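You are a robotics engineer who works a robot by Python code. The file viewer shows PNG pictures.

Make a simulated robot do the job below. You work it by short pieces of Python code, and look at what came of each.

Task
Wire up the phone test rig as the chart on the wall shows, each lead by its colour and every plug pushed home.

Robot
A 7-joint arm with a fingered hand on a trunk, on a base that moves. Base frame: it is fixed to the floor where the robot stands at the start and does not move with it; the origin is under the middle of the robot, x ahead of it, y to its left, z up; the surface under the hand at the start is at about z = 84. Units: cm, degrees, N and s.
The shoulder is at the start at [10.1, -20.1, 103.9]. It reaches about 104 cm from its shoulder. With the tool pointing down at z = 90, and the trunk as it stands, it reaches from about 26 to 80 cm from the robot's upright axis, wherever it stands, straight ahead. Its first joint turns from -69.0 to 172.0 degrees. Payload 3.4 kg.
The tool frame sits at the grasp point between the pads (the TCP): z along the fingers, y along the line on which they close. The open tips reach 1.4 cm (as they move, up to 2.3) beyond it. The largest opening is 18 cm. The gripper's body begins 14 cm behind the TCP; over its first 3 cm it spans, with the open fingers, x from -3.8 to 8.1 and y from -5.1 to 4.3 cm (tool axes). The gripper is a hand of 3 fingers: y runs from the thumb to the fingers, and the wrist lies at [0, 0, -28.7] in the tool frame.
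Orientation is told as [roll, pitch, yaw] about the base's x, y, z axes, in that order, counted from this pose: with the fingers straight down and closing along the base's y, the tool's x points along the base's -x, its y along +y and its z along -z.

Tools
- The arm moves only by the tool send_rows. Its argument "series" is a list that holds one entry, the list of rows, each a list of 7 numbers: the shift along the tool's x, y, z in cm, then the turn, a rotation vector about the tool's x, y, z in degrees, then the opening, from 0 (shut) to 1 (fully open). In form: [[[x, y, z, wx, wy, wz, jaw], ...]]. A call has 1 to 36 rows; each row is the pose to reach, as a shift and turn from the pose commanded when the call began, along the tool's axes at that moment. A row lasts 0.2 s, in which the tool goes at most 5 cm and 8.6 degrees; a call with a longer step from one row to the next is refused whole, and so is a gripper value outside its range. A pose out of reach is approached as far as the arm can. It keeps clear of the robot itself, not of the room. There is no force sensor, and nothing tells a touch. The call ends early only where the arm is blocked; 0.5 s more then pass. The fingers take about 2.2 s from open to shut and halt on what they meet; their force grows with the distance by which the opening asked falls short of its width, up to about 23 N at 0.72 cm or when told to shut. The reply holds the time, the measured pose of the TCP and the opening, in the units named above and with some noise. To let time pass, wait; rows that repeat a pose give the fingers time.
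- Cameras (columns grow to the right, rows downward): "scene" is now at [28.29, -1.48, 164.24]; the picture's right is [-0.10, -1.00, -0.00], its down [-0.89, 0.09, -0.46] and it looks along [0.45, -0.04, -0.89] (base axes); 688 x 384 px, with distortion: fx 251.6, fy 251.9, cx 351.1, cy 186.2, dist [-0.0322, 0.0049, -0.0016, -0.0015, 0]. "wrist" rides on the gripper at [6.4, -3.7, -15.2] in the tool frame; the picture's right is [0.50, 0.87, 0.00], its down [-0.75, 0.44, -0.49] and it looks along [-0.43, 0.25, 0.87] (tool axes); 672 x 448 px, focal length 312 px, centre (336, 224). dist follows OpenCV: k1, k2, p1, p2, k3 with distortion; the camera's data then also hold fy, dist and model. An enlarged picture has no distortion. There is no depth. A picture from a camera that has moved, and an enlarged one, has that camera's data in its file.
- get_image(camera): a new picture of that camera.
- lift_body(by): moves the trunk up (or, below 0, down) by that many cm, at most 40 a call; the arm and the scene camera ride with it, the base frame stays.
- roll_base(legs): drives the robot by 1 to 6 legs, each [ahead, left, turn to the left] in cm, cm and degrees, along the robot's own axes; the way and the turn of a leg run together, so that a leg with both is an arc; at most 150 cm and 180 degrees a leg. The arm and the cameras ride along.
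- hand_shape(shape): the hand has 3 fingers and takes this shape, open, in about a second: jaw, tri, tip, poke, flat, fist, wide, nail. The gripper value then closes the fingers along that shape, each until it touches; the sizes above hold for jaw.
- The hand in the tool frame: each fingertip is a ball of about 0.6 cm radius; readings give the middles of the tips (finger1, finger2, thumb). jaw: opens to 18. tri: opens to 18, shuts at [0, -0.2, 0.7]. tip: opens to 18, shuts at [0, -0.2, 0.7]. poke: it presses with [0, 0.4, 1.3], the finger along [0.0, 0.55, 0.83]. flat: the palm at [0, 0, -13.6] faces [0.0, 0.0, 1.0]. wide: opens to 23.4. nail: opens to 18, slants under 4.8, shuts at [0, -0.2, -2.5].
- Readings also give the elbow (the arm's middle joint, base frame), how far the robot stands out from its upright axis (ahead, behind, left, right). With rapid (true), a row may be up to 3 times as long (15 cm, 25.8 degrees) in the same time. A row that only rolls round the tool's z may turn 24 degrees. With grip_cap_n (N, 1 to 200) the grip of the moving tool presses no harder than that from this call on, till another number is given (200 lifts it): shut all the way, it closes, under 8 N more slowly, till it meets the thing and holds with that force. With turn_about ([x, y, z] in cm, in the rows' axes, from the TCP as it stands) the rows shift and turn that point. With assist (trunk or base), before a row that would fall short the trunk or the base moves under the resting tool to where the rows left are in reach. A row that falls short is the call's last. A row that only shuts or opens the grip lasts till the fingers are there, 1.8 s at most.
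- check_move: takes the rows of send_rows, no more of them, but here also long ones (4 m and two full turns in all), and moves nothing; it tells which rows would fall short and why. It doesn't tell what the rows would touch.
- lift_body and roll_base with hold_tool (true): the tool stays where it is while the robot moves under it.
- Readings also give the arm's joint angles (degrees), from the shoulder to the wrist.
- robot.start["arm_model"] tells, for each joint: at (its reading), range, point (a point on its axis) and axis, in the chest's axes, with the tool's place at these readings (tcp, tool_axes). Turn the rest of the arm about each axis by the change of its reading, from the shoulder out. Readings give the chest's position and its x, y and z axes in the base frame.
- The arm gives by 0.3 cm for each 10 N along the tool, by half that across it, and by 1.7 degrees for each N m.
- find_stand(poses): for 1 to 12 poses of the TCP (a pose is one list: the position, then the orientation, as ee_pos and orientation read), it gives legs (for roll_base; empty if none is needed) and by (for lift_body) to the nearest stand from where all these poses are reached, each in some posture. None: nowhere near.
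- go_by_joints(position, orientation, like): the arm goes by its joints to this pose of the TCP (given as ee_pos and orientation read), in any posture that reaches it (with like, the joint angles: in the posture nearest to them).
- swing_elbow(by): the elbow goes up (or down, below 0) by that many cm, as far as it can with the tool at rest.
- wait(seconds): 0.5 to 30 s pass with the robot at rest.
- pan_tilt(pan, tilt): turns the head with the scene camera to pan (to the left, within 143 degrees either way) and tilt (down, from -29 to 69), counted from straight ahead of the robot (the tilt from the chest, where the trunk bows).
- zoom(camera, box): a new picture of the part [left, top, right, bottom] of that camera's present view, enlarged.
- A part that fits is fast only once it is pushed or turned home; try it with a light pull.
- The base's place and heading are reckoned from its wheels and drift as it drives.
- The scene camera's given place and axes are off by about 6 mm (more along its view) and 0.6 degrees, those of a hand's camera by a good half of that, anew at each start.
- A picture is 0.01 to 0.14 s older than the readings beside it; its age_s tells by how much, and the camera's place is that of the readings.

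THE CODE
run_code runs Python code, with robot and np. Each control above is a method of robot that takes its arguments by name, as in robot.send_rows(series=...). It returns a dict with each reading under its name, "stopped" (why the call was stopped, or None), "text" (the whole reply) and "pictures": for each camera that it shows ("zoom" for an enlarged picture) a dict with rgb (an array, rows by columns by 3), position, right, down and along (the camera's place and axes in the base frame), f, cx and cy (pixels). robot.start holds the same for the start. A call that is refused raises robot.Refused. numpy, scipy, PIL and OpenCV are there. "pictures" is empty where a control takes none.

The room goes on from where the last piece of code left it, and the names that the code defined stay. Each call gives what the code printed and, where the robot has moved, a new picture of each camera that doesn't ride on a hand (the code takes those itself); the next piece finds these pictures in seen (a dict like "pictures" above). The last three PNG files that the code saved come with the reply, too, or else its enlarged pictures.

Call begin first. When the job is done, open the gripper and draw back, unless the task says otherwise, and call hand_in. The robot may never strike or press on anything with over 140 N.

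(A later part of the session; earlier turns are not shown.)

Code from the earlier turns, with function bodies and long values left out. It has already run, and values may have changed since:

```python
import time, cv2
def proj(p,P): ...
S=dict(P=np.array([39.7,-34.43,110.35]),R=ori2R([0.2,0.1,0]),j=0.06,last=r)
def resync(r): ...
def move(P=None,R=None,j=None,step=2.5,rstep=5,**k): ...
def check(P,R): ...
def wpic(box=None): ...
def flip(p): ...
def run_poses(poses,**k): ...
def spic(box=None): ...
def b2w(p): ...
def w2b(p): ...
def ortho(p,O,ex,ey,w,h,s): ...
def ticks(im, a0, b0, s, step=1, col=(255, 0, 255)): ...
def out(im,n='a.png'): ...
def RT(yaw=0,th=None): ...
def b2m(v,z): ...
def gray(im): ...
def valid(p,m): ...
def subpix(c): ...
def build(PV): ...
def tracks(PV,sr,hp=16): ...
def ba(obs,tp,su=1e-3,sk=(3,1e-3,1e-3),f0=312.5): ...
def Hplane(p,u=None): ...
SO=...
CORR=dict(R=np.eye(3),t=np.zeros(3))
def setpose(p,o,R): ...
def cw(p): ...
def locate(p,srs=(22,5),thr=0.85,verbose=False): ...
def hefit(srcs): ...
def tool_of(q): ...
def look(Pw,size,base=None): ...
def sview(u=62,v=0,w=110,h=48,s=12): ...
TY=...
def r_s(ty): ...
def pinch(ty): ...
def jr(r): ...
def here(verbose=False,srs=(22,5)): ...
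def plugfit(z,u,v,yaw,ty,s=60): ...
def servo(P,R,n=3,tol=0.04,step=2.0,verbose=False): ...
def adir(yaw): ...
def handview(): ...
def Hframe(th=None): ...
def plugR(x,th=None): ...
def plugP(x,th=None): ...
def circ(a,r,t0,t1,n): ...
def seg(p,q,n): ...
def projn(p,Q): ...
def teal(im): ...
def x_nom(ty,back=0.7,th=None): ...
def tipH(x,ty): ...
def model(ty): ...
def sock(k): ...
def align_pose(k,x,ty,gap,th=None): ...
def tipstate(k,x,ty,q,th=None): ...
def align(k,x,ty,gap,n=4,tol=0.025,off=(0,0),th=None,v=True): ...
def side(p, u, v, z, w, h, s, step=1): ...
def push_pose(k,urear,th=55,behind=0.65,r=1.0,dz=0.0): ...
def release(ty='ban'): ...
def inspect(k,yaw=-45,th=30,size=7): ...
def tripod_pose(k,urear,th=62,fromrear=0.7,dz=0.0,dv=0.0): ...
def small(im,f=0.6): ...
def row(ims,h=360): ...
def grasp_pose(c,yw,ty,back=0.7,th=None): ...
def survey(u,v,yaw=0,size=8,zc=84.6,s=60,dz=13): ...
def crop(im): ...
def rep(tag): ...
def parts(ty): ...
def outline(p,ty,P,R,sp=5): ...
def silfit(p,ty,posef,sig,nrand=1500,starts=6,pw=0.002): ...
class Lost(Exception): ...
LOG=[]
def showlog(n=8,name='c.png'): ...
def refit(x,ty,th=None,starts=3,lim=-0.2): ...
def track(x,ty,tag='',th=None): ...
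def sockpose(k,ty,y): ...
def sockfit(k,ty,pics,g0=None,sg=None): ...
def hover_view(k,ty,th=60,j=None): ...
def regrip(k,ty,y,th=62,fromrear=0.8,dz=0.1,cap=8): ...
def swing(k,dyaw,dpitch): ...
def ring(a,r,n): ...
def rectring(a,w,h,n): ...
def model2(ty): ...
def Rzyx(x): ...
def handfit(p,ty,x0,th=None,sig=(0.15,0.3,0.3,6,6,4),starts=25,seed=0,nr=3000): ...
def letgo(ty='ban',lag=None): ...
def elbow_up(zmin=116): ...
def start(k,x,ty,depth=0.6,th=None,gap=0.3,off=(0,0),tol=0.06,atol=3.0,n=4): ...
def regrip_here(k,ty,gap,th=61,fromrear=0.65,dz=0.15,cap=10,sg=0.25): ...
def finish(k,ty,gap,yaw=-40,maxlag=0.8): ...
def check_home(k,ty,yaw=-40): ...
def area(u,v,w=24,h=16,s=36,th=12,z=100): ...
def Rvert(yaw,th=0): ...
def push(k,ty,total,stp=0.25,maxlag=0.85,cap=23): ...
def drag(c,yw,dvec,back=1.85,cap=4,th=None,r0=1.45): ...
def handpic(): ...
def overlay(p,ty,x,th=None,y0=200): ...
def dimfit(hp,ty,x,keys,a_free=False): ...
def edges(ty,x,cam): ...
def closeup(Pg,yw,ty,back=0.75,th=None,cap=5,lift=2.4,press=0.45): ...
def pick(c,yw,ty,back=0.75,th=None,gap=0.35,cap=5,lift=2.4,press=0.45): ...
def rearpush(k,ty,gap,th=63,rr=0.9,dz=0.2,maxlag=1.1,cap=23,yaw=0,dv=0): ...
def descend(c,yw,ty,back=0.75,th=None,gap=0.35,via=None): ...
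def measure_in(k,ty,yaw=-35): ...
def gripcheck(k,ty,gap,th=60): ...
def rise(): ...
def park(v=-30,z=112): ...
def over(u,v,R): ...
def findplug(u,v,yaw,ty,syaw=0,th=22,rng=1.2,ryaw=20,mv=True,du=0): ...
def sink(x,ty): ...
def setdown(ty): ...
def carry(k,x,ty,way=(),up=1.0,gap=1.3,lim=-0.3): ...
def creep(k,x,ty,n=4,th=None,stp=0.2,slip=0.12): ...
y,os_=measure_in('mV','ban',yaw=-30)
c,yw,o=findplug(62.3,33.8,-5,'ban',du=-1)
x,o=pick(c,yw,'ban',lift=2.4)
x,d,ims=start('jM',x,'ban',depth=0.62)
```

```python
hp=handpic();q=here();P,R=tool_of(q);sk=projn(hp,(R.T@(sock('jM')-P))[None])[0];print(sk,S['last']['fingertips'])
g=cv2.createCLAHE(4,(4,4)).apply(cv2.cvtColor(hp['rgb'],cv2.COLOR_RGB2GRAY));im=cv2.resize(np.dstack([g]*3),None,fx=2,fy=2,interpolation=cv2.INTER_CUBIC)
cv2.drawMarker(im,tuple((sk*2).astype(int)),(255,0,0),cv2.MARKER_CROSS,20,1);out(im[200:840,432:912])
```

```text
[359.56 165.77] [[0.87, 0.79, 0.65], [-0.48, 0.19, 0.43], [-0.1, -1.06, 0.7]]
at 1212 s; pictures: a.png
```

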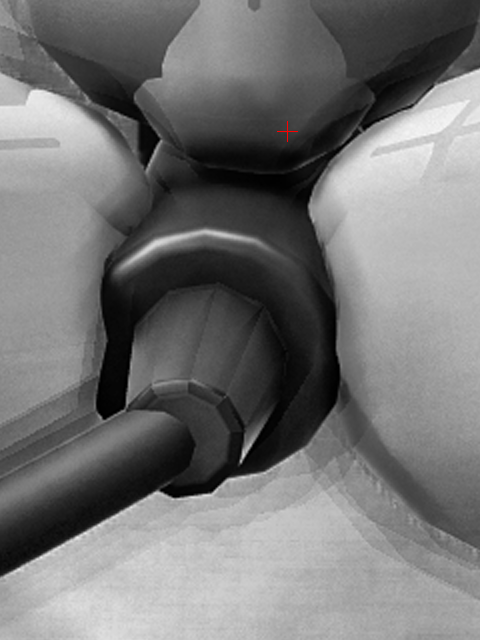

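```python
import inspect, types
s=[]
for n,f in list(globals().items()):
    if isinstance(f,types.FunctionType):
        try: s.append(n+str(inspect.signature(f)))
        except Exception as e: s.append(n+'?')
print('\n'.join(x[:200] for x in s))
print({k:(v if not hasattr(v,'shape') else np.round(v,2).tolist()) for k,v in S.items() if k not in('r',)}.__repr__()[:1500])
print({k:np.round(v,2).tolist() for k,v in SO.items()})
print({k:{a:b for a,b in v.items() if isinstance(b,(int,float,bool))} for k,v in TY.items()})
```

```text
save(p, name)
ori2R(o)
R2ori(R)
ray(p, u, v)
onz(p, u, v, z)
onx(p, u, v, x)
proj(p, P)
tri(rays)
grip(j, **k)
in_tool_plane(p, u, v, P, R, n)
Rz(a)
Ry(a)
Rx(a)
Rtool(yaw, th, spin=-30)
meas(r)
resync(r)
rows_to(way, step, rstep, P0, R0_, j0)
enc(poses)
run_poses(poses, **k)
move(P=None, R=None, j=None, step=2.5, rstep=5, **k)
check(P, R)
st(r=None)
wpic(box=None)
flip(p)
fk_chest(q)
chest(r)
fk(q, ch)
least_squares(fun, x0, jac='2-point', bounds=(-inf, inf), method='trf', ftol=1e-08, xtol=1e-08, gtol=1e-08, x_scale=None, loss='linear', f_scale=1.0, diff_step=None, tr_solver=None, tr_options=None, j
ik(P, R, ch, qs, it=60)
iks(P, R, ch, n=30)
rod(a, t)
rlog(M)
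spic(box=None)
best(P, R, ch, seeds, zmin=100)
b2w(p)
w2b(p)
shot(box=None)
feats(p)
camR(p)
epi(ca, cb, xa, xb, f=312.5, c0=(335.5, 223.5))
cams(x, per)
rod_v(v)
und(x, k1, f, c0)
res2(x)
corr(p, pose=None)
ortho(p, O, ex, ey, w, h, s)
ticks(im, a0, b0, s, step=1, col=(255, 0, 255))
front(p, u, v, z, w, h, s, step=1)
top(p, u, v, z, w, h, s, step=1)
out(im, n='a.png')
look(Pw, size, base=None)
RT(yaw=0, th=None)
superpic(n=3, rows=None)
mapview(u, v, z, yaw=0, th=None)
m2b(x, y)
b2m(v, z)
Hplane(p, u=None)
rect(p, im=None, interp=1)
gray(im)
valid(p, m)
subpix(c)
build(PV)
tracks(PV, sr, hp=16)
ba(obs, tp, su=0.001, sk=(3, 0.001, 0.001), f0=312.5)
setpose(p, o, R)
cw(p)
locate(p, srs=(22, 5), thr=0.85, verbose=False)
hefit(srcs)
tool_of(q)
sview(u=62, v=0, w=110, h=48, s=12)
r_s(ty)
pinch(ty)
jr(r)
here(verbose=False, srs=(22, 5))
survey(u, v, yaw=0, size=8, zc=84.6, s=60, dz=13)
plugfit(z, u, v, yaw, ty, s=60)
servo(P, R, n=3, tol=0.04, step=2.0, verbose=False)
adir(yaw)
grasp_pose(c, yw, ty, back=0.7, th=None)
handview()
descend(c, yw, ty, back=0.75, th=None, gap=0.35, via=None)
map_coordinates(input, coordinates, output=None, order=3, mode='constant', cval=0.0, prefilter=True)
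minimize(fun, x0, args=(), method=None, jac=None, hess=None, hessp=None, bounds=None, constraints=(), tol=None, callback=None, options=None)
Hframe(th=None)
handpic()
plugR(x, th=None)
plugP(x, th=None)
circ(a, r, t0, t1, n)
seg(p, q, n)
model(ty)
projn(p, Q)
teal(im)
overlay(p, ty, x, th=None, y0=200)
handfit(p, ty, x0, th=None, sig=(0.15, 0.3, 0.3, 6, 6, 4), starts=25, seed=0, nr=3000)
x_nom(ty, back=0.7, th=None)
tipH(x, ty)
sock(k)
align_pose(k, x, ty, gap, th=None)
tipstate(k, x, ty, q, th=None)
refit(x, ty, th=None, starts=3, lim=-0.2)
align(k, x, ty, gap, n=4, tol=0.025, off=(0, 0), th=None, v=True)
side(p, u, v, z, w, h, s, step=1)
push_pose(k, urear, th=55, behind=0.65, r=1.0, dz=0.0)
release(ty='ban')
tripod_pose(k, urear, th=62, fromrear=0.7, dz=0.0, dv=0.0)
park(v=-30, z=112)
small(im, f=0.6)
row(ims, h=360)
findplug(u, v, yaw, ty, syaw=0, th=22, rng=1.2, ryaw=20, mv=True, du=0)
pick(c, yw, ty, back=0.75, th=None, gap=0.35, cap=5, lift=2.4, press=0.45)
carry(k, x, ty, way=(), up=1.0, gap=1.3, lim=-0.3)
crop(im)
start(k, x, ty, depth=0.6, th=None, gap=0.3, off=(0, 0), tol=0.06, atol=3.0, n=4)
rep(tag)
parts(ty)
outline(p, ty, P, R, sp=5)
silfit(p, ty, posef, sig, nrand=1500, starts=6, pw=0.002)
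showlog(n=8, name='c.png')
track(x, ty, tag='', th=None)
sockpose(k, ty, y)
sockfit(k, ty, pics, g0=None, sg=None)
hover_view(k, ty, th=60, j=None)
regrip(k, ty, y, th=62, fromrear=0.8, dz=0.1, cap=8)
swing(k, dyaw, dpitch)
push(k, ty, total, stp=0.25, maxlag=0.85, cap=23)
ring(a, r, n)
rectring(a, w, h, n)
model2(ty)
edges(ty, x, cam)
Rzyx(x)
letgo(ty='ban', lag=None)
elbow_up(zmin=116)
regrip_here(k, ty, gap, th=61, fromrear=0.65, dz=0.15, cap=10, sg=0.25)
finish(k, ty, gap, yaw=-40, maxlag=0.8)
check_home(k, ty, yaw=-40)
area(u, v, w=24, h=16, s=36, th=12, z=100)
Rvert(yaw, th=0)
drag(c, yw, dvec, back=1.85, cap=4, th=None, r0=1.45)
dimfit(hp, ty, x, keys, a_free=False)
closeup(Pg, yw, ty, back=0.75, th=None, cap=5, lift=2.4, press=0.45)
rearpush(k, ty, gap, th=63, rr=0.9, dz=0.2, maxlag=1.1, cap=23, yaw=0, dv=0)
creep(k, x, ty, n=4, th=None, stp=0.2, slip=0.12)
measure_in(k, ty, yaw=-35)
gripcheck(k, ty, gap, th=60)
rise()
over(u, v, R)
sink(x, ty)
setdown(ty)
{'P': [80.5, 6.86, 88.06], 'R': [[-0.51, 0.32, 0.8], [0.5, 0.86, -0.03], [-0.7, 0.39, -0.6]], 'j': 0, 'last': {'stopped': None, 'text': "clock: 1212.4\nee_pos: [79.97, 6.68, 88.07]\norientation: [33.2, -44.3, -44.8]\ngripper_width: 1.08\nshape: tip\nfingertips: [[0.87, 0.79, 0.65], [-0.48, 0.19, 0.43], [-0.1, -1.06, 0.7]]\njoint angles: [77.8, 35.3, -111.0, 85.5, 13.6, -42.8, 34.3]\nelbow: [30.32, -13.61, 117.92]\njoints allow a turn about the tool's z of: [250.0, -240.0]\ntrunk travel left (down, up): [-37.5, 16.8]\nrobot x, y, heading: [-0.3, 29.9, -6.2]\nstands out: [83.3, 29.0, 26.8, 48.7]\nchest position: [1.05, 29.08, 127.08]\nchest axes: [[0.994, -0.1064, -0.0267], [0.1065, 0.9943, 0.0039], [0.0262, -0.0068, 0.9996]]\nhead pan, tilt: [-0.1, 55.0]", 'clock': 1212.4, 'ee_pos': [79.97, 6.68, 88.07], 'orientation':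 [33.2, -44.3, -44.8], 'gripper_width': 1.08, 'shape': 'tip', 'fingertips': [[0.87, 0.79, 0.65], [-0.48, 0.19, 0.43], [-0.1, -1.06, 0.7]], 'joint angles': [77.8, 35.3, -111.0, 85.5, 13.6, -42.8, 34.3], 'elbow': [30.32, -13.61, 117.92], "joints allow a turn about the tool's z of": [250.0, -240.0], 'trunk travel left (down, up)': [-37.5, 16.8], 'robot x, y, heading': [-0.3, 29.9, -6.2], 'stands out': [83.3, 29.0, 26.8, 48.7], 'chest position': [1.05, 29.08, 127.08], 'chest axes': [[0.994, -0.1064, -0.0267], [0.1065, 0.9943, 0.0039], [0.0262, -0.0068, 0.9996]], 'head pan, tilt': [-0.1, 55.0], 'pictures': {}}, 'ok': True}
{'sP': [45.34, 87.11], 'sM': [39.33, 87.1], 'sU': [30.32, 87.09], 'mV': [38.32, 96.11], 'mC': [31.82, 96.11], 'jP': [20.11, 87.08], 'jM': [15.11, 87.08], 'jR': [9.9, 87.08], 'jG': [4.6, 87.07], 'jD': [-0.7, 87.06], 'jA': [-5.5, 87.06], 'pP': [-14.2, 87.05], 'pB': [-19.51, 87.05], 'pS': [-24.91, 87.04], 'pO': [-30.21, 87.04], 'kI': [-18.22, 95.06], 'tD': [-40.23, 87.03], 'tP': [-47.24, 87.02]}
{'ban': {'w': 1.18, 'h': 1.18, 'pin': 1.4, 'rnd': True, 'r1': 0.36, 'r2': 0.262}, 'jack': {'w': 0.9, 'h': 0.9, 'pin': 1.1, 'rnd': True, 'pr': 0.175}, 'bar': {'w': 0.95, 'h': 0.95, 'pin': 0.8, 'rnd': True, 'pr': 0.275}, 'A': {'w': 1.6, 'h': 0.79, 'pin': 0.9, 'rnd': False, 'pw': 1.2, 'ph': 0.45, 'r1': np.float64(0.346), 'r2': np.float64(0.255)}, 'C': {'w': 1.2, 'h': 0.65, 'pin': 0.65, 'rnd': False, 'pw': 0.83, 'ph': 0.25}}
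at 1212 s; pictures: none, as the robot has not moved
```

```python
import inspect as _insp
import linecache
src=None
for k_,v_ in list(linecache.cache.items()):
    try: L=v_[2]
    except Exception: continue
    for i,l in enumerate(L):
        if l.startswith('def inspect('):
            j=i+1
            while j<len(L) and (L[j].startswith(' ') or not L[j].strip()): j+=1
            src=''.join(L[i:j]);print(k_);print(src)
exec(src)
def enh(im,g=0.45,cl=3.0):
    a=(255*(im/255.)**g).astype(np.uint8);l=cv2.cvtColor(a,cv2.COLOR_RGB2LAB);l[...,0]=cv2.createCLAHE(cl,(3,3)).apply(l[...,0]);return cv2.cvtColor(l,cv2.COLOR_LAB2RGB)
def avgpic(n=4):
    ps=[handpic() for i in range(n)];p=dict(ps[0]);p['rgb']=np.mean([a['rgb'].astype(np.float32) for a in ps],0).round().astype(np.uint8);return p
hp=avgpic(6);out(cv2.resize(enh(hp['rgb']),None,fx=1.8,fy=1.8,interpolation=cv2.INTER_CUBIC))
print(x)
```

```text
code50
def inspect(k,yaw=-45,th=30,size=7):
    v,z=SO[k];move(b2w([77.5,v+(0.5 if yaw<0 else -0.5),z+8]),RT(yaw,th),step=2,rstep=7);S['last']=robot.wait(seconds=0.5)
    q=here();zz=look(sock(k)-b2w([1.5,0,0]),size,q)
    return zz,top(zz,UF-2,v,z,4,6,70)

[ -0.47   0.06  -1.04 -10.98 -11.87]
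at 1212 s; pictures: a.png
```

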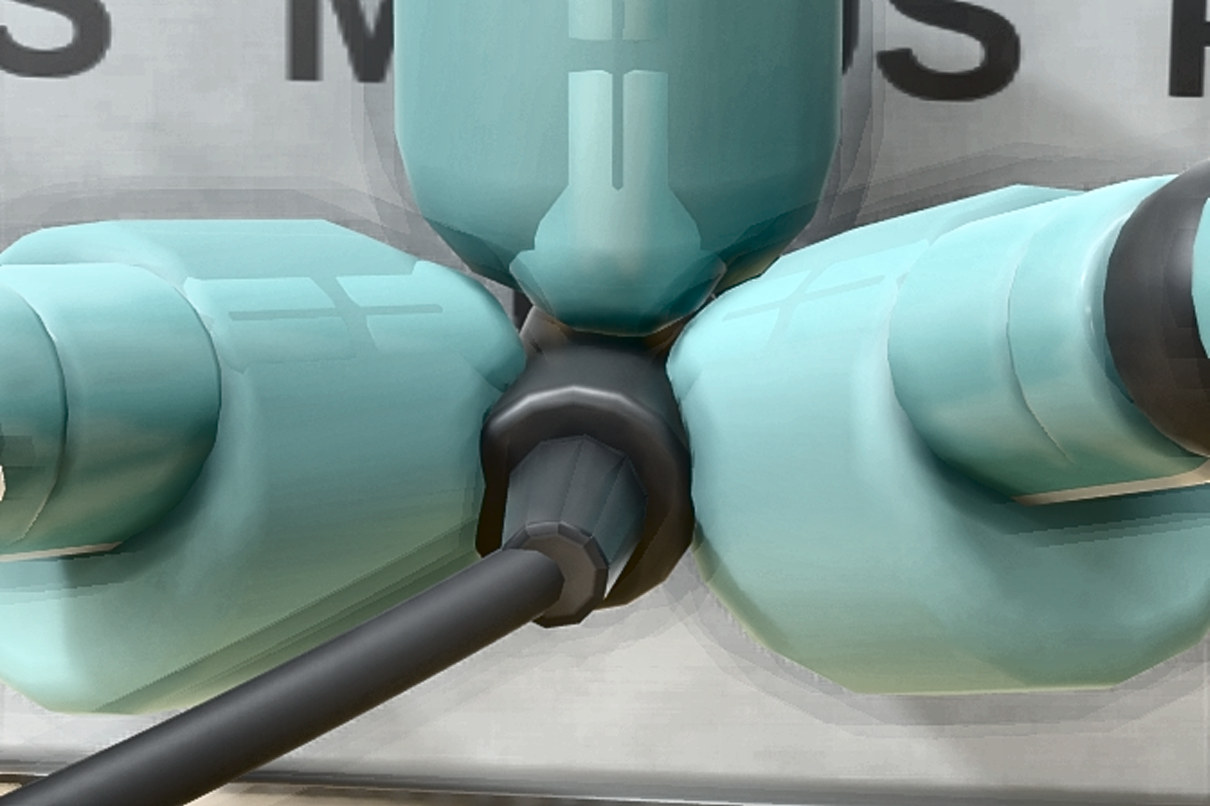

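```python
hp2=dict(hp);hp2['rgb']=(255*(enh(hp['rgb'])/255.)**(1/0.6)).astype(np.uint8)
q=here()
ims=[]
for a0 in (-0.47,-0.8):
    x0=np.array([a0,0.0,-1.0+(a0+0.47)*0.6,-8,-5]);x2,res=handfit(hp2,'ban',x0,sig=(1e-4,0.2,0.2,8,8),starts=8,nr=2500)
    print(x2,res[0][0],tipstate('jM',x2,'ban',q));ims.append(overlay(hp2,'ban',x2))
p=spic();a=proj(p,sock('jM')-b2w([2,0,0]));z=spic([a[0]-30,a[1]-17,a[0]+30,a[1]+17])
out(row(ims+[z['rgb']],500))
```

```text
[-0.47  0.17 -1.24 -6.39 -3.73] -0.2211927726672271 (array([ 0.59, -0.  , -0.05]), array([-1.69,  4.44,  0.28]))
[-0.8   0.19 -1.16 -6.63 -5.3 ] -0.1969160539477085 (array([ 0.26, -0.02, -0.13]), array([-1.92,  2.88,  0.31]))
at 1212 s; pictures: a.png
```

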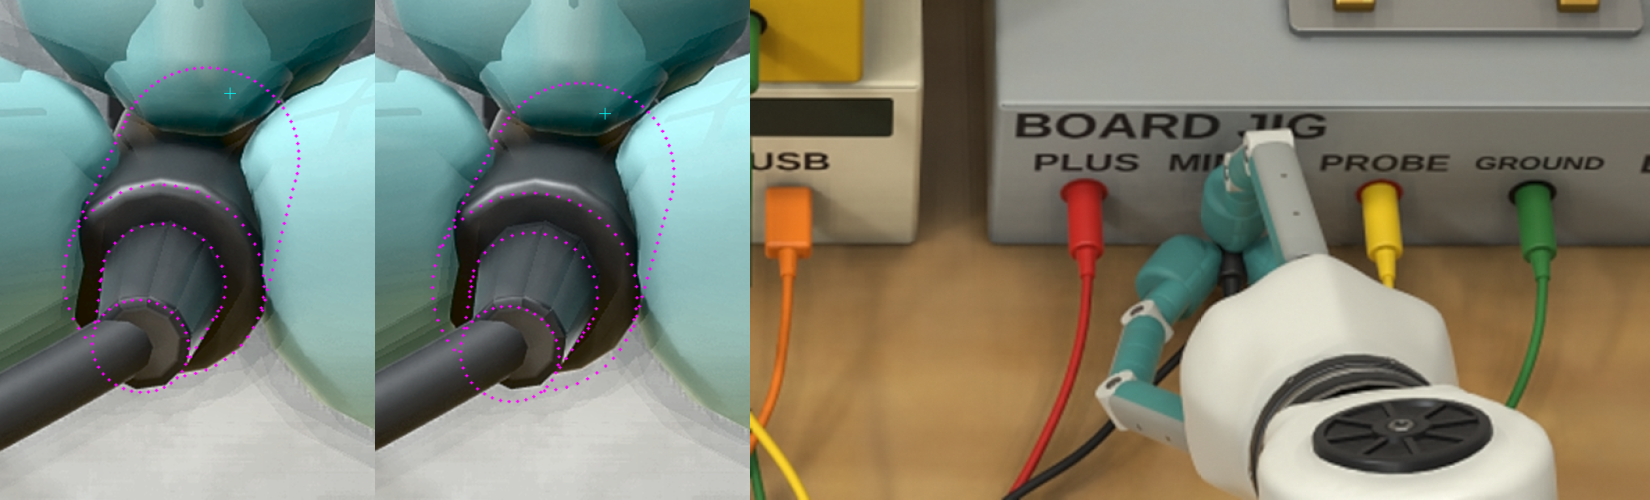

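```python
q=here();P0=tool_of(q)[0];C0=S['P'].copy()
move(S['P']+b2w([0.25,0,-0.02]),step=0.3);S['last']=robot.wait(seconds=0.5);handpic();q=here();d=w2b(tool_of(q)[0]-P0);print(d,w2b(S['P']-C0)-d,S['last']['fingertips'])
move(j=jr(1.8));S['last']=robot.wait(seconds=0.5);hp=avgpic(3)
out(enh(hp['rgb']));showlog(6)
```

```text
[ 0.23 -0.01  0.09] [ 0.02  0.01 -0.11] [[0.69, 0.62, 0.56], [-0.42, 0.17, 0.53], [0.04, -0.99, 0.64]]
at 1215 s; pictures: scene, a.png, c.png
```

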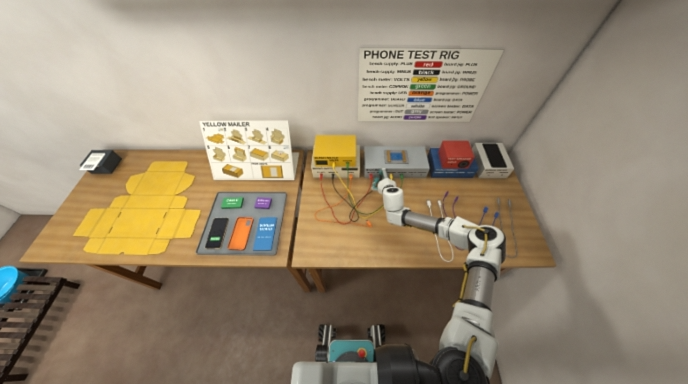

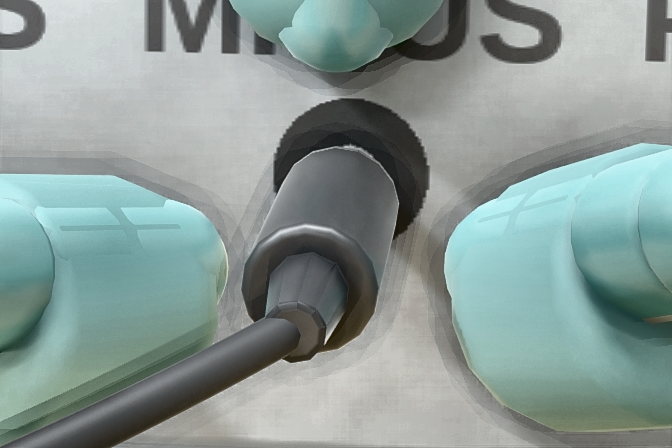

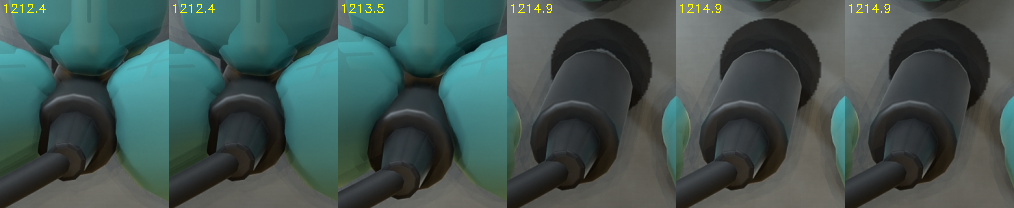

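```python
move(S['P']+b2w([-0.3,0,1.5]),step=0.5);move(S['P']+b2w([-1,0,3]),step=1.2)
y,os_=measure_in('jM','ban',yaw=-30)
out(row([enh(o) for o in os_],448))
```

```text
in socket: gap,yaw,pitch [ 0.99 -1.53  4.2 ] -0.495
at 1223 s; pictures: scene, a.png
```

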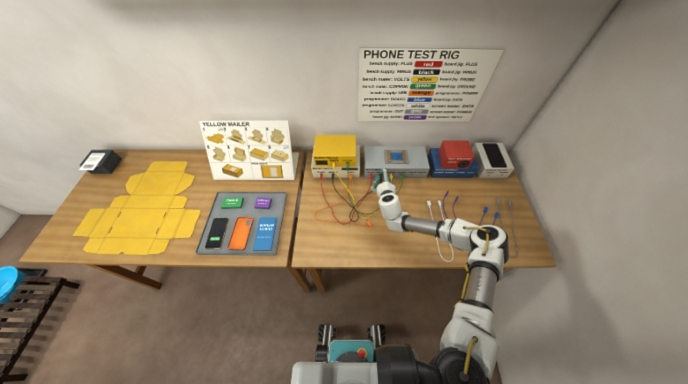

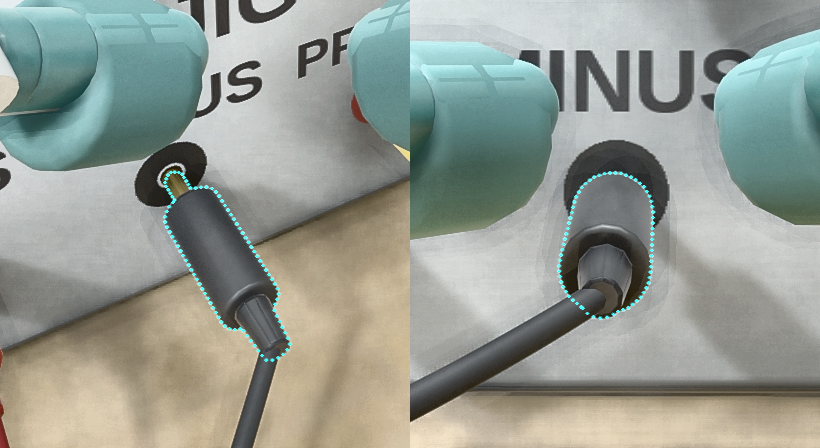

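```python
regrip('jM','ban',y,th=62,fromrear=0.65,dz=0.2,cap=8);swing('jM',y[1],y[2]*0.6)
move(S['P']+b2w([0.1,0,0.15]),step=0.3)
g,o=finish('jM','ban',y[0]-0.1,-30,maxlag=0.85);out(enh(o));showlog(9)
```

```text
regrip [ 0.   -0.01 -0.04] [[0.84, 0.6, 0.64], [-0.92, 0.53, 0.69], [0.0, -1.07, 0.79]] 1.06
push adv,lag [(0.13, 0.12), (0.37, 0.13), (0.45, 0.3), (0.56, 0.44), (0.7, 0.55), (1.1, 0.4), (1.18, 0.57), (1.23, 0.77)] side [ 0.08 -0.02] [[0.88, 0.43, 0.56], [-0.71, 0.43, 0.47], [0.04, -0.96, 0.54]]
jM gap -0.03 0.41
at 1246 s; pictures: scene, a.png, c.png
```

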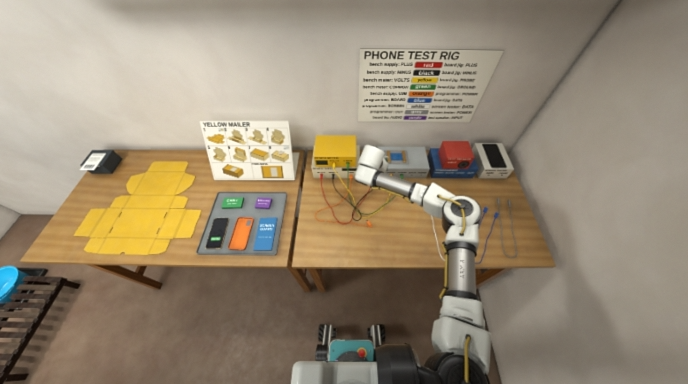

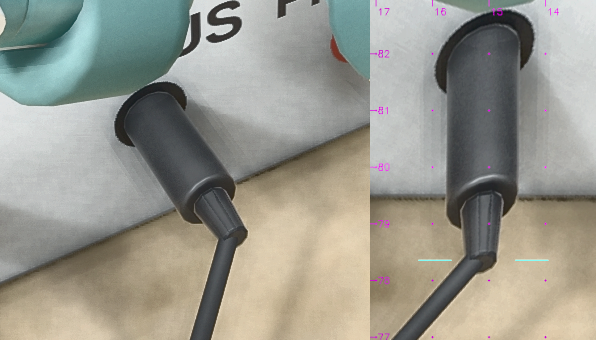

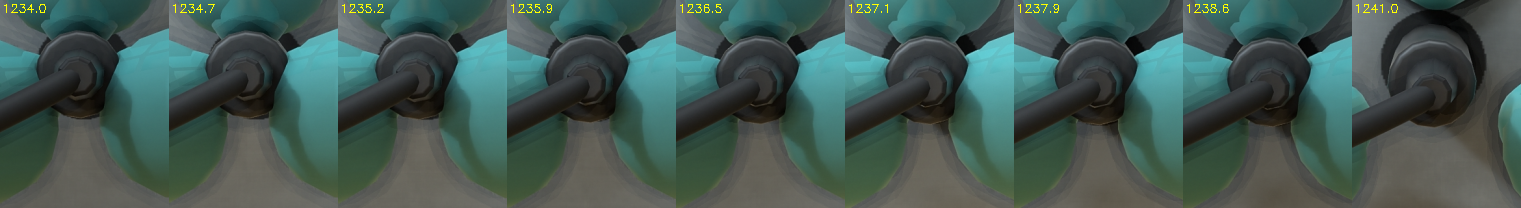

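```python
park(v=-35,z=116)
out(sview(u=60,v=0,w=110,h=50,s=14))
```

```text
at 1251 s; pictures: scene, a.png
```

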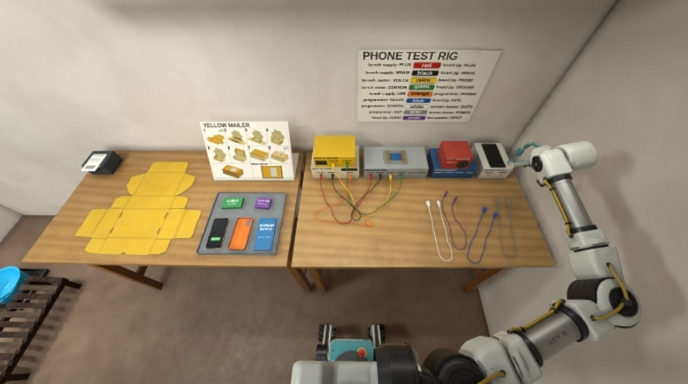

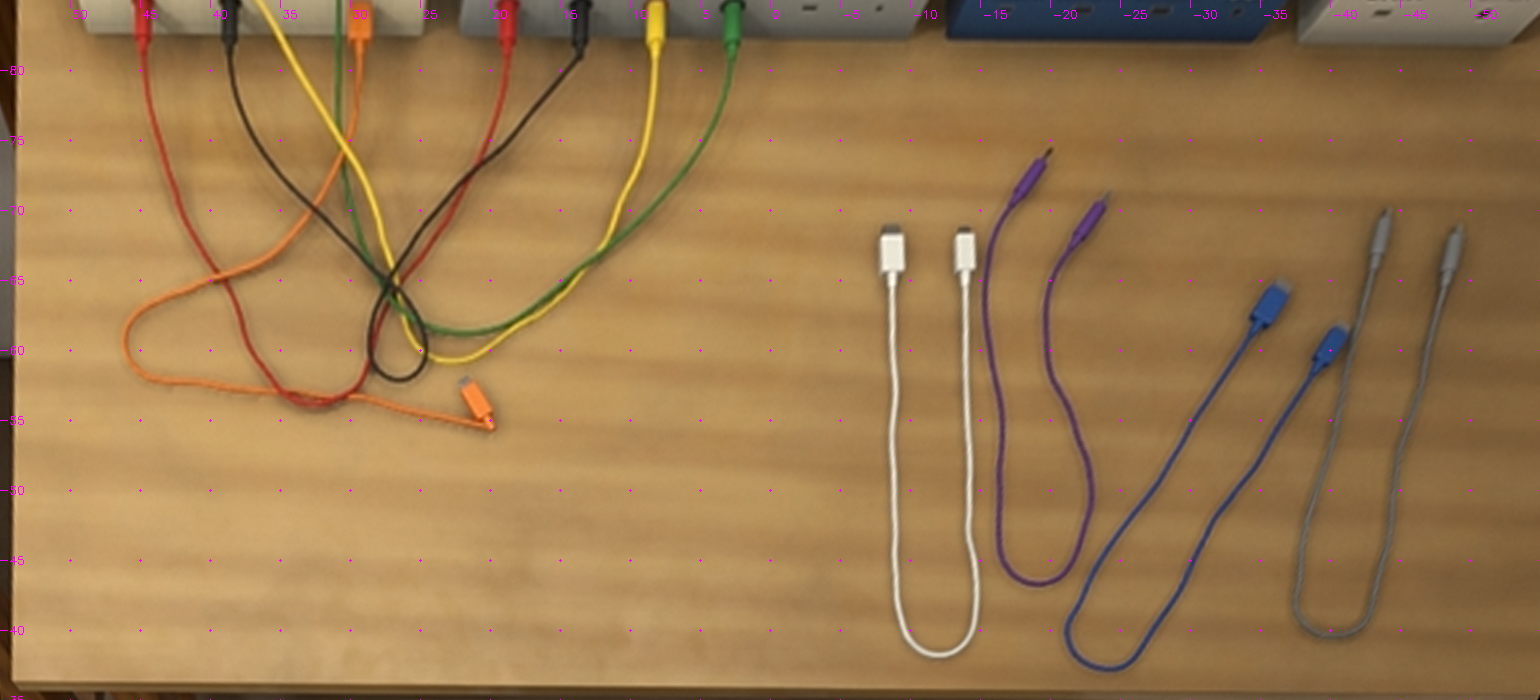

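```python
move(b2w([68,5,106]),RT(0,40),step=4,rstep=7);S['last']=robot.wait(seconds=0.5);elbow_up(122)
r=robot.roll_base(legs=[[0,-20,0]]);resync(r);print(r['stopped'],r['robot x, y, heading'],r['stands out'],w2b(S['P']))
move(b2w([70,-15,96]),RT(0,45),step=3,rstep=7);S['last']=robot.wait(seconds=0.5)
w=cw(wpic());q=locate(w,srs=(60,22,5),verbose=True)
out(flip(w)['rgb'])
```

```text
None [-2.37, 9.51, -6.0] [73.6, 29.0, 26.7, 58.4] [ 67.25 -15.86 106.09]
locate n 184 / 184 med 0.048 dx [ 0.07 -0.23  0.07  0.07  0.03 -0.11]
at 1258 s; pictures: scene, a.png
```

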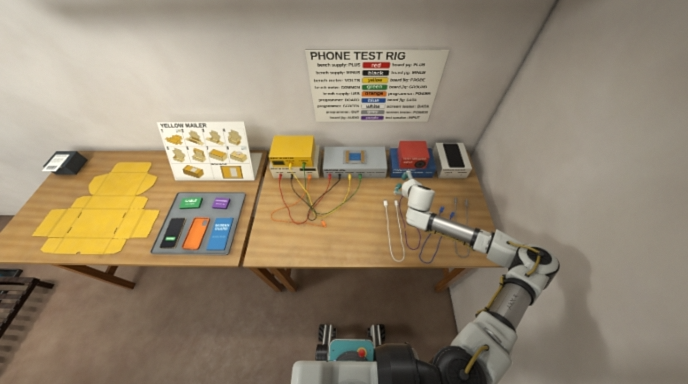

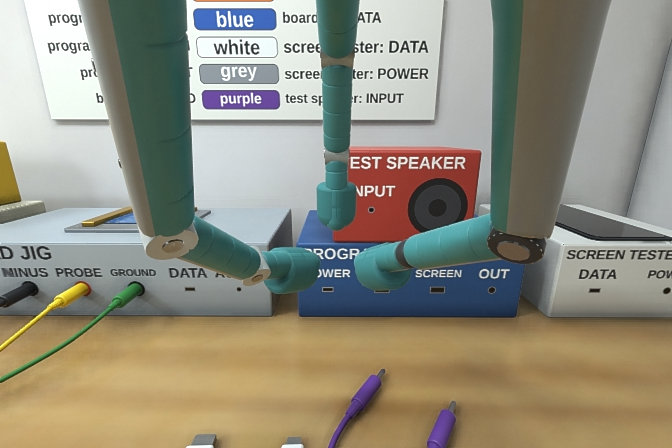

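```python
CORR['t']=np.array([0.05,-0.2,0.0])
_rp=run_poses
def wallgap(r=None):
    r=r or S['last'];return w2b([*r['robot x, y, heading'][:2],0])[1]-r['stands out'][3]+62
def run_poses(poses,**k):
    r=_rp(poses,**k)
    if r is not None and wallgap(r)<7: print('WALL gap',round(wallgap(r),1),r['elbow'])
    return r
print(wallgap(),S['last']['elbow'],S['last']['joint angles'])
for k_ in ('tD','tP'):
    for th_ in (45,62):
        P=sock(k_)-b2w([2.5,0,0]);print(k_,th_,check(P+[0,0,1],RT(0,th_))[-300:])
c,yw,o=findplug(66.7,-12.7,0,'C');out(o)
```

```text
14.046432947664542 [19.49, -42.33, 121.28] [78.2, 53.6, -97.5, 109.2, 31.1, -57.3, 16.6]
tD 45 every row is in reach
fingertips at the last pose, as now bent (base frame): [[74.6, -46.8, 87.0], [76.4, -48.5, 88.9], [74.3, -50.0, 87.0]]
tD 62 every row is in reach
fingertips at the last pose, as now bent (base frame): [[75.0, -46.9, 87.0], [76.1, -48.5, 89.4], [74.7, -50.0, 87.0]]
tP 45 every row is in reach
fingertips at the last pose, as now bent (base frame): [[73.9, -53.8, 87.0], [75.7, -55.5, 88.9], [73.6, -56.9, 87.0]]
tP 62 every row is in reach
fingertips at the last pose, as now bent (base frame): [[74.2, -53.8, 87.0], [75.3, -55.4, 89.4], [73.9, -57.0, 87.0]]
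plug [ 66.66 -12.64] 2.3 -0.531
at 1260 s; pictures: scene, a.png
```

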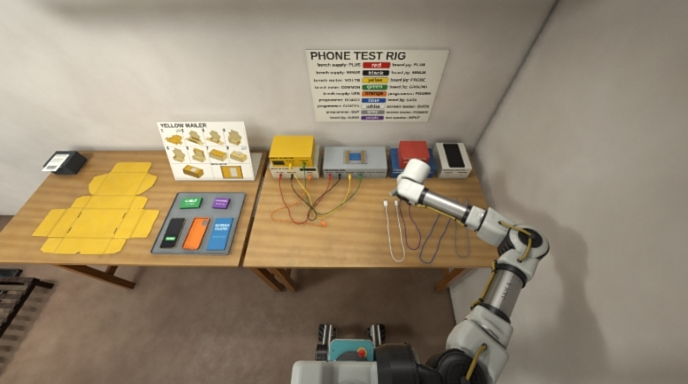

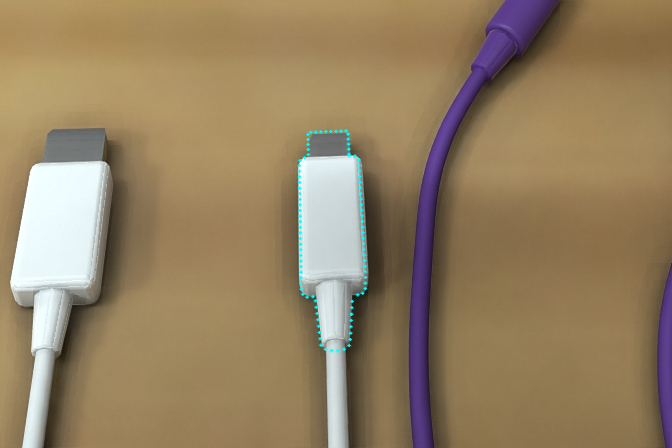

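```python
TY['jack'].update(r1=0.3,r2=0.23);TY['C'].update(r1=0.29,r2=0.23)
c,yw,o=findplug(72,-17.2,-35,'jack',syaw=-20);out(o)
```

```text
plug [ 71.99 -17.18] -35.5 -0.345
at 1262 s; pictures: scene, a.png
```

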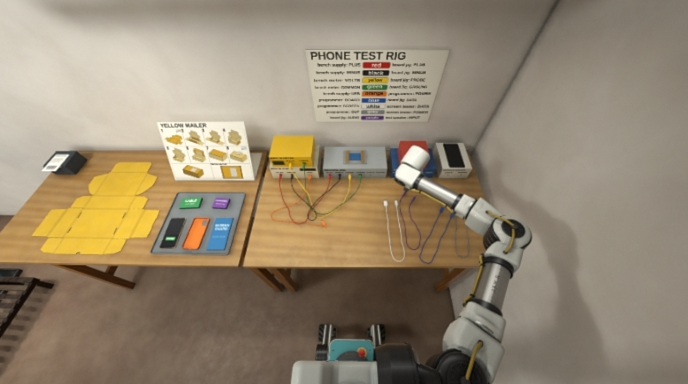

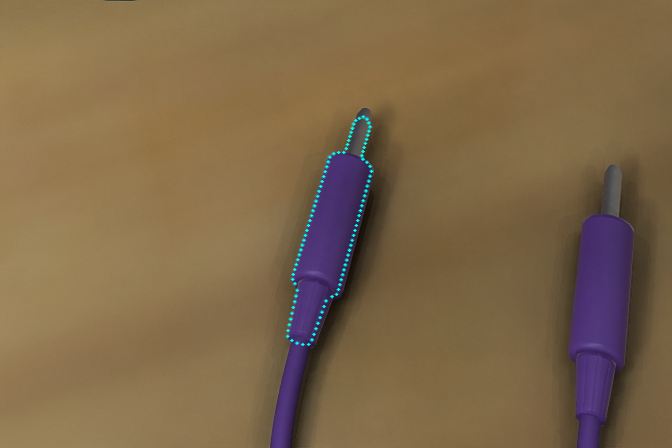

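```python
def avglook(Pw,size,q,n=4):
    ps=[look(Pw,size,q) for i in range(n)];p=dict(ps[0]);p['rgb']=np.mean([a['rgb'].astype(np.float32) for a in ps],0).round().astype(np.uint8);return p
def along_view(p,c,yw,zc,w=3,h=7,s=100):
    a=adir(yw);l=adir(yw+90);return ticks(ortho(p,b2w([c[0],c[1],zc]),-l,-a,w,h,s),0,0,s,0.5)
q=here();z=avglook(b2w([*c,84.45]),6,q);z['rgb']=enh(z['rgb'],0.6,2)
out(along_view(z,c,yw,84.42,3,7,130))
```

```text
at 1262 s; pictures: a.png
```

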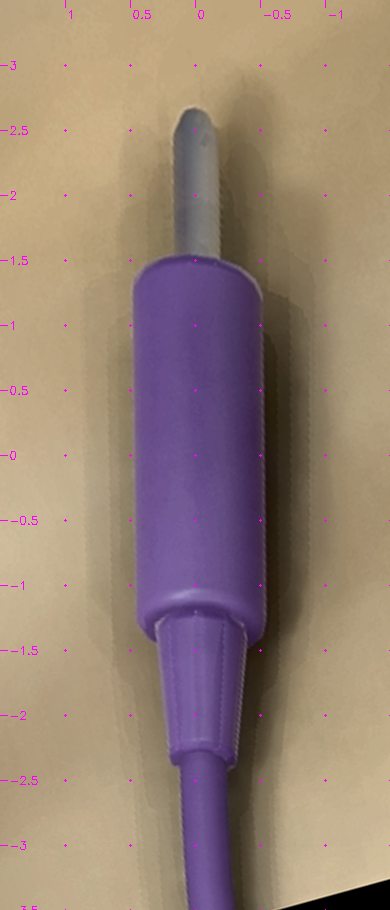

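```python
TY['jack'].update(w=0.985,h=0.985,pin=1.4,r1=0.35,r2=0.258);TY['jack'].pop('m2',None);TY['C'].update(r1=0.3,r2=0.24)
_hp=handpic
ENH={'on':False}
def handpic():
    p=_hp()
    if ENH['on']:
        p2=_hp();LOG.pop();a=((p['rgb'].astype(np.float32)+p2['rgb'])/2).round().astype(np.uint8);p['rgb']=(255*(enh(a,0.5,2.0)/255.)**(1/0.6)).astype(np.uint8)
    return p
c,yw,o=findplug(*c,yw,'jack',mv=False,rng=0.3,ryaw=5)
Pg,Rg=descend(c,yw,'jack');print(wallgap())
x0=x_nom('jack',0.75);x0[2]-=0.55;ims=[]
for on in (False,True):
    ENH['on']=on;hp=handpic();xo,res=handfit(hp,'jack',x0,sig=(1e-4,0.2,0.15,5,1.5,1),starts=4,nr=1000);print('open',xo-x0,round(res[0][0],3));ims.append(overlay(hp,'jack',xo))
out(row(ims,640))
```

```text
plug [ 71.92 -17.18] -34.8 -0.437
23.03648882878324
open [ 0.    0.06 -0.1   0.08  0.29] -0.439
open [ 0.    0.06 -0.1   0.03  0.11] -0.456
at 1269 s; pictures: scene, a.png
```

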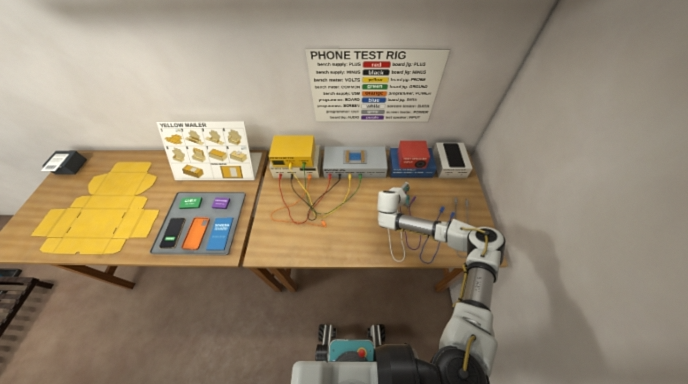

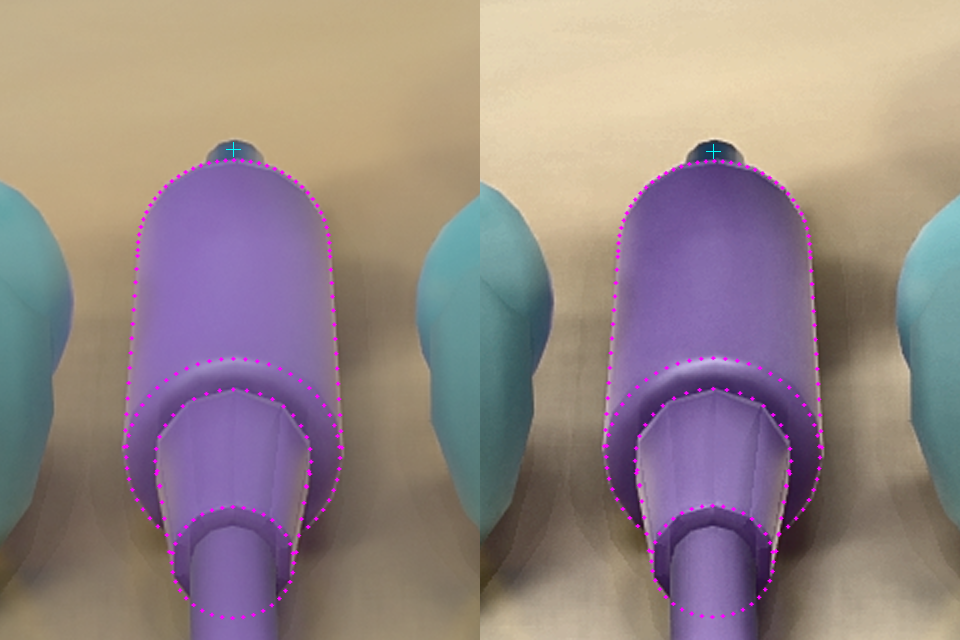

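```python
ENH['on']=False
x,o=closeup(Pg,yw,'jack',lift=2.0);print('sink',sink(x,'jack'));out(o);showlog(5)
```

```text
closed [-0.12 -0.1  -0.17] [[0.77, 0.52, 0.62], [-0.39, 0.23, 0.49], [0.06, -1.05, 0.64]] 1.19
lifted 1276.1 x [-0.41  0.04 -1.2   1.88 -0.35] -0.243 [[0.86, 0.58, 0.74], [-0.5, 0.33, 0.45], [0.0, -1.0, 0.74]] 0.95
sink -0.25891198630669865
at 1276 s; pictures: scene, a.png, c.png
```

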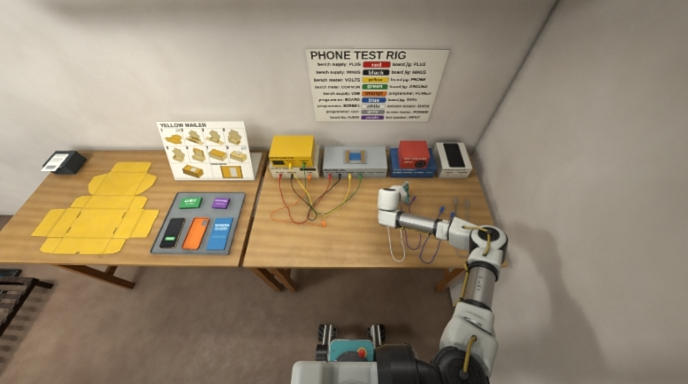

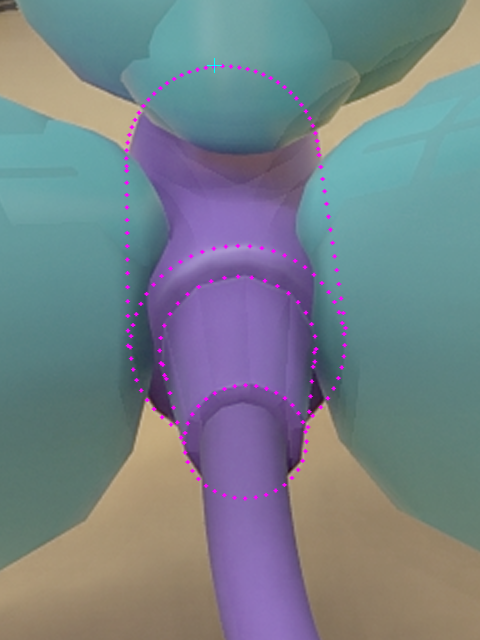

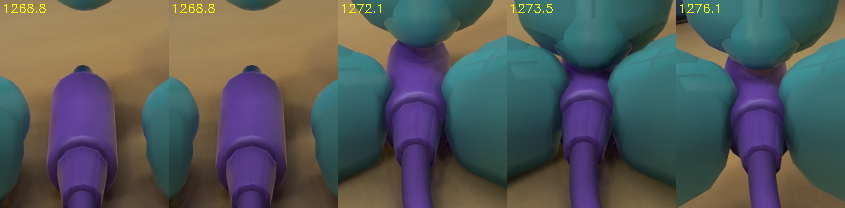

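```python
print(w2b(S['P']))
def track(x,ty,tag='',th=None,lim=-0.15):
    r=S['last'];x,hp,f_=refit(x,ty,th,lim=lim);print(tag,r['clock'],x[1:],round(f_,3),'sink',round(sink(x,ty),2),r['gripper_width']);return x
zc=w2b(S['P'])[2]-0.3
for w_,yw_ in (((67,-14.5),-25),((61,-9.5),-10),((58,-2),0),((59,4),0)):
    move(b2w([*w_,zc]),RT(yw_),step=1.2,rstep=4);x=track(x,'jack',str(w_))
    if sink(x,'jack')<-0.42: setdown('jack')
showlog(5);out(sview(u=60,v=-10,w=60,h=45,s=14))
```

```text
[ 71.12 -16.35  87.53]
(67, -14.5) 1277.4 [ 0.05 -1.16 -0.02 -0.29] -0.247 sink -0.22 0.95
(61, -9.5) 1279.4 [ 0.05 -1.16 -0.79 -0.46] -0.253 sink -0.23 0.95
(58, -2) 1281.2 [ 0.1  -1.15 -2.9  -1.03] -0.244 sink -0.22 0.84
(59, 4) 1283.0 [ 0.08 -1.18 -1.24 -0.65] -0.241 sink -0.24 0.81
at 1283 s; pictures: scene, c.png, a.png
```

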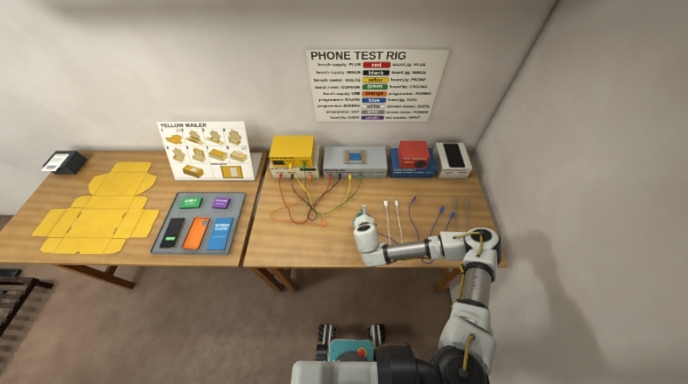

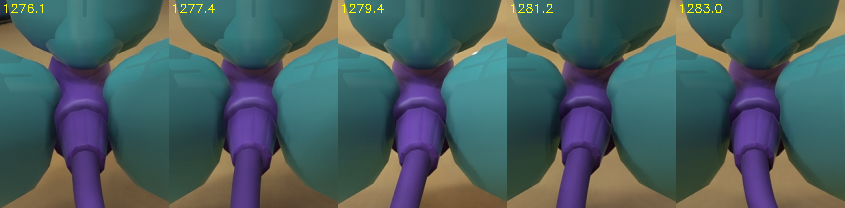

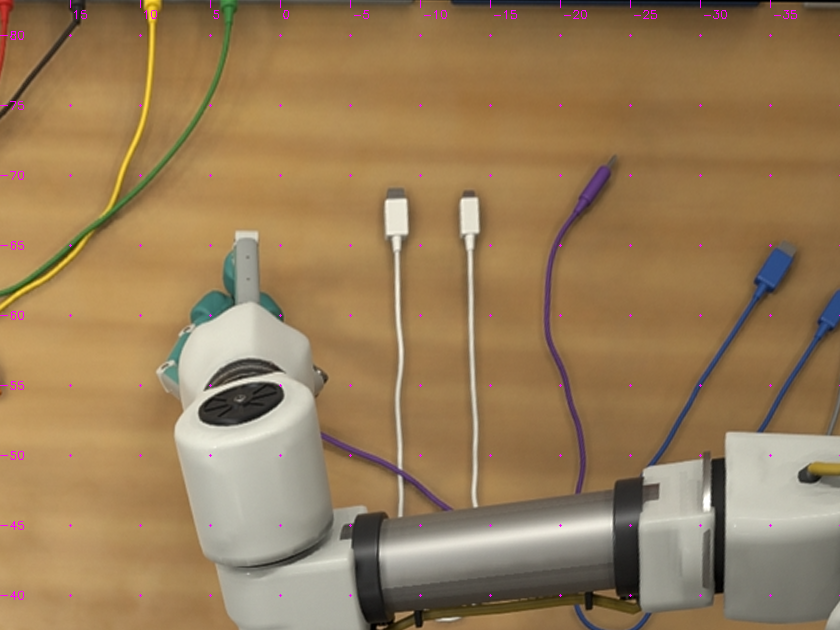

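```python
x=carry('jA',x,'jack',way=[(66,3.5,zc),(72,-0.5,zc+0.6)],lim=-0.42)
S['last']=robot.wait(seconds=0.5);hp=avgpic(6);q=here();ims=[]
for g_,cl in ((0.6,0.01),(0.5,2.0)):
    h2=dict(hp);h2['rgb']=(255*(enh(hp['rgb'],g_,cl)/255.)**(1/0.6)).astype(np.uint8)
    for da in (-0.15,0,0.15):
        x0=x.copy();x0[0]+=da;x0[2]-=da*0.3;x2,res=handfit(h2,'jack',x0,sig=(1e-4,0.12,0.12,5,5),starts=4,nr=800);print(x2,round(res[0][0],3),*tipstate('jA',x2,'jack',q))
        if da==0: ims.append(overlay(h2,'jack',x2))
out(row(ims,640))
```

```text
[66.  4. 87.] sink -0.24 1284.7 [ 0.07 -1.18 -1.5  -0.55] -0.233 sink -0.24 0.81
[72. -0. 88.] sink -0.24 1286.6 [ 0.07 -1.19 -1.68 -0.38] -0.232 sink -0.25 0.81
[77. -6. 89.] sink -0.25 1288.4 [ 0.08 -1.16 -3.45 -0.8 ] -0.223 sink -0.23 0.86
[-0.56  0.02 -1.2   0.    1.09] -0.204 [-1.42 -0.29  0.08] [3.3  2.06 0.19]
[-0.41 -0.07 -1.19 -4.62  3.8 ] -0.174 [-1.27 -0.69  0.28] [-1.34  4.75  0.27]
[-0.26  0.02 -1.32  0.    2.41] -0.2 [-1.13 -0.28  0.06] [3.3  3.38 0.19]
[-0.56  0.01 -1.2  -0.62  1.44] -0.214 [-1.42 -0.34  0.11] [2.68 2.41 0.2 ]
[-0.41  0.01 -1.26 -0.61  1.73] -0.214 [-1.27 -0.33  0.07] [2.68 2.7  0.2 ]
[-0.26  0.02 -1.32  0.11  2.83] -0.205 [-1.13 -0.27  0.09] [3.4  3.81 0.19]
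at 1290 s; pictures: scene, a.png
```

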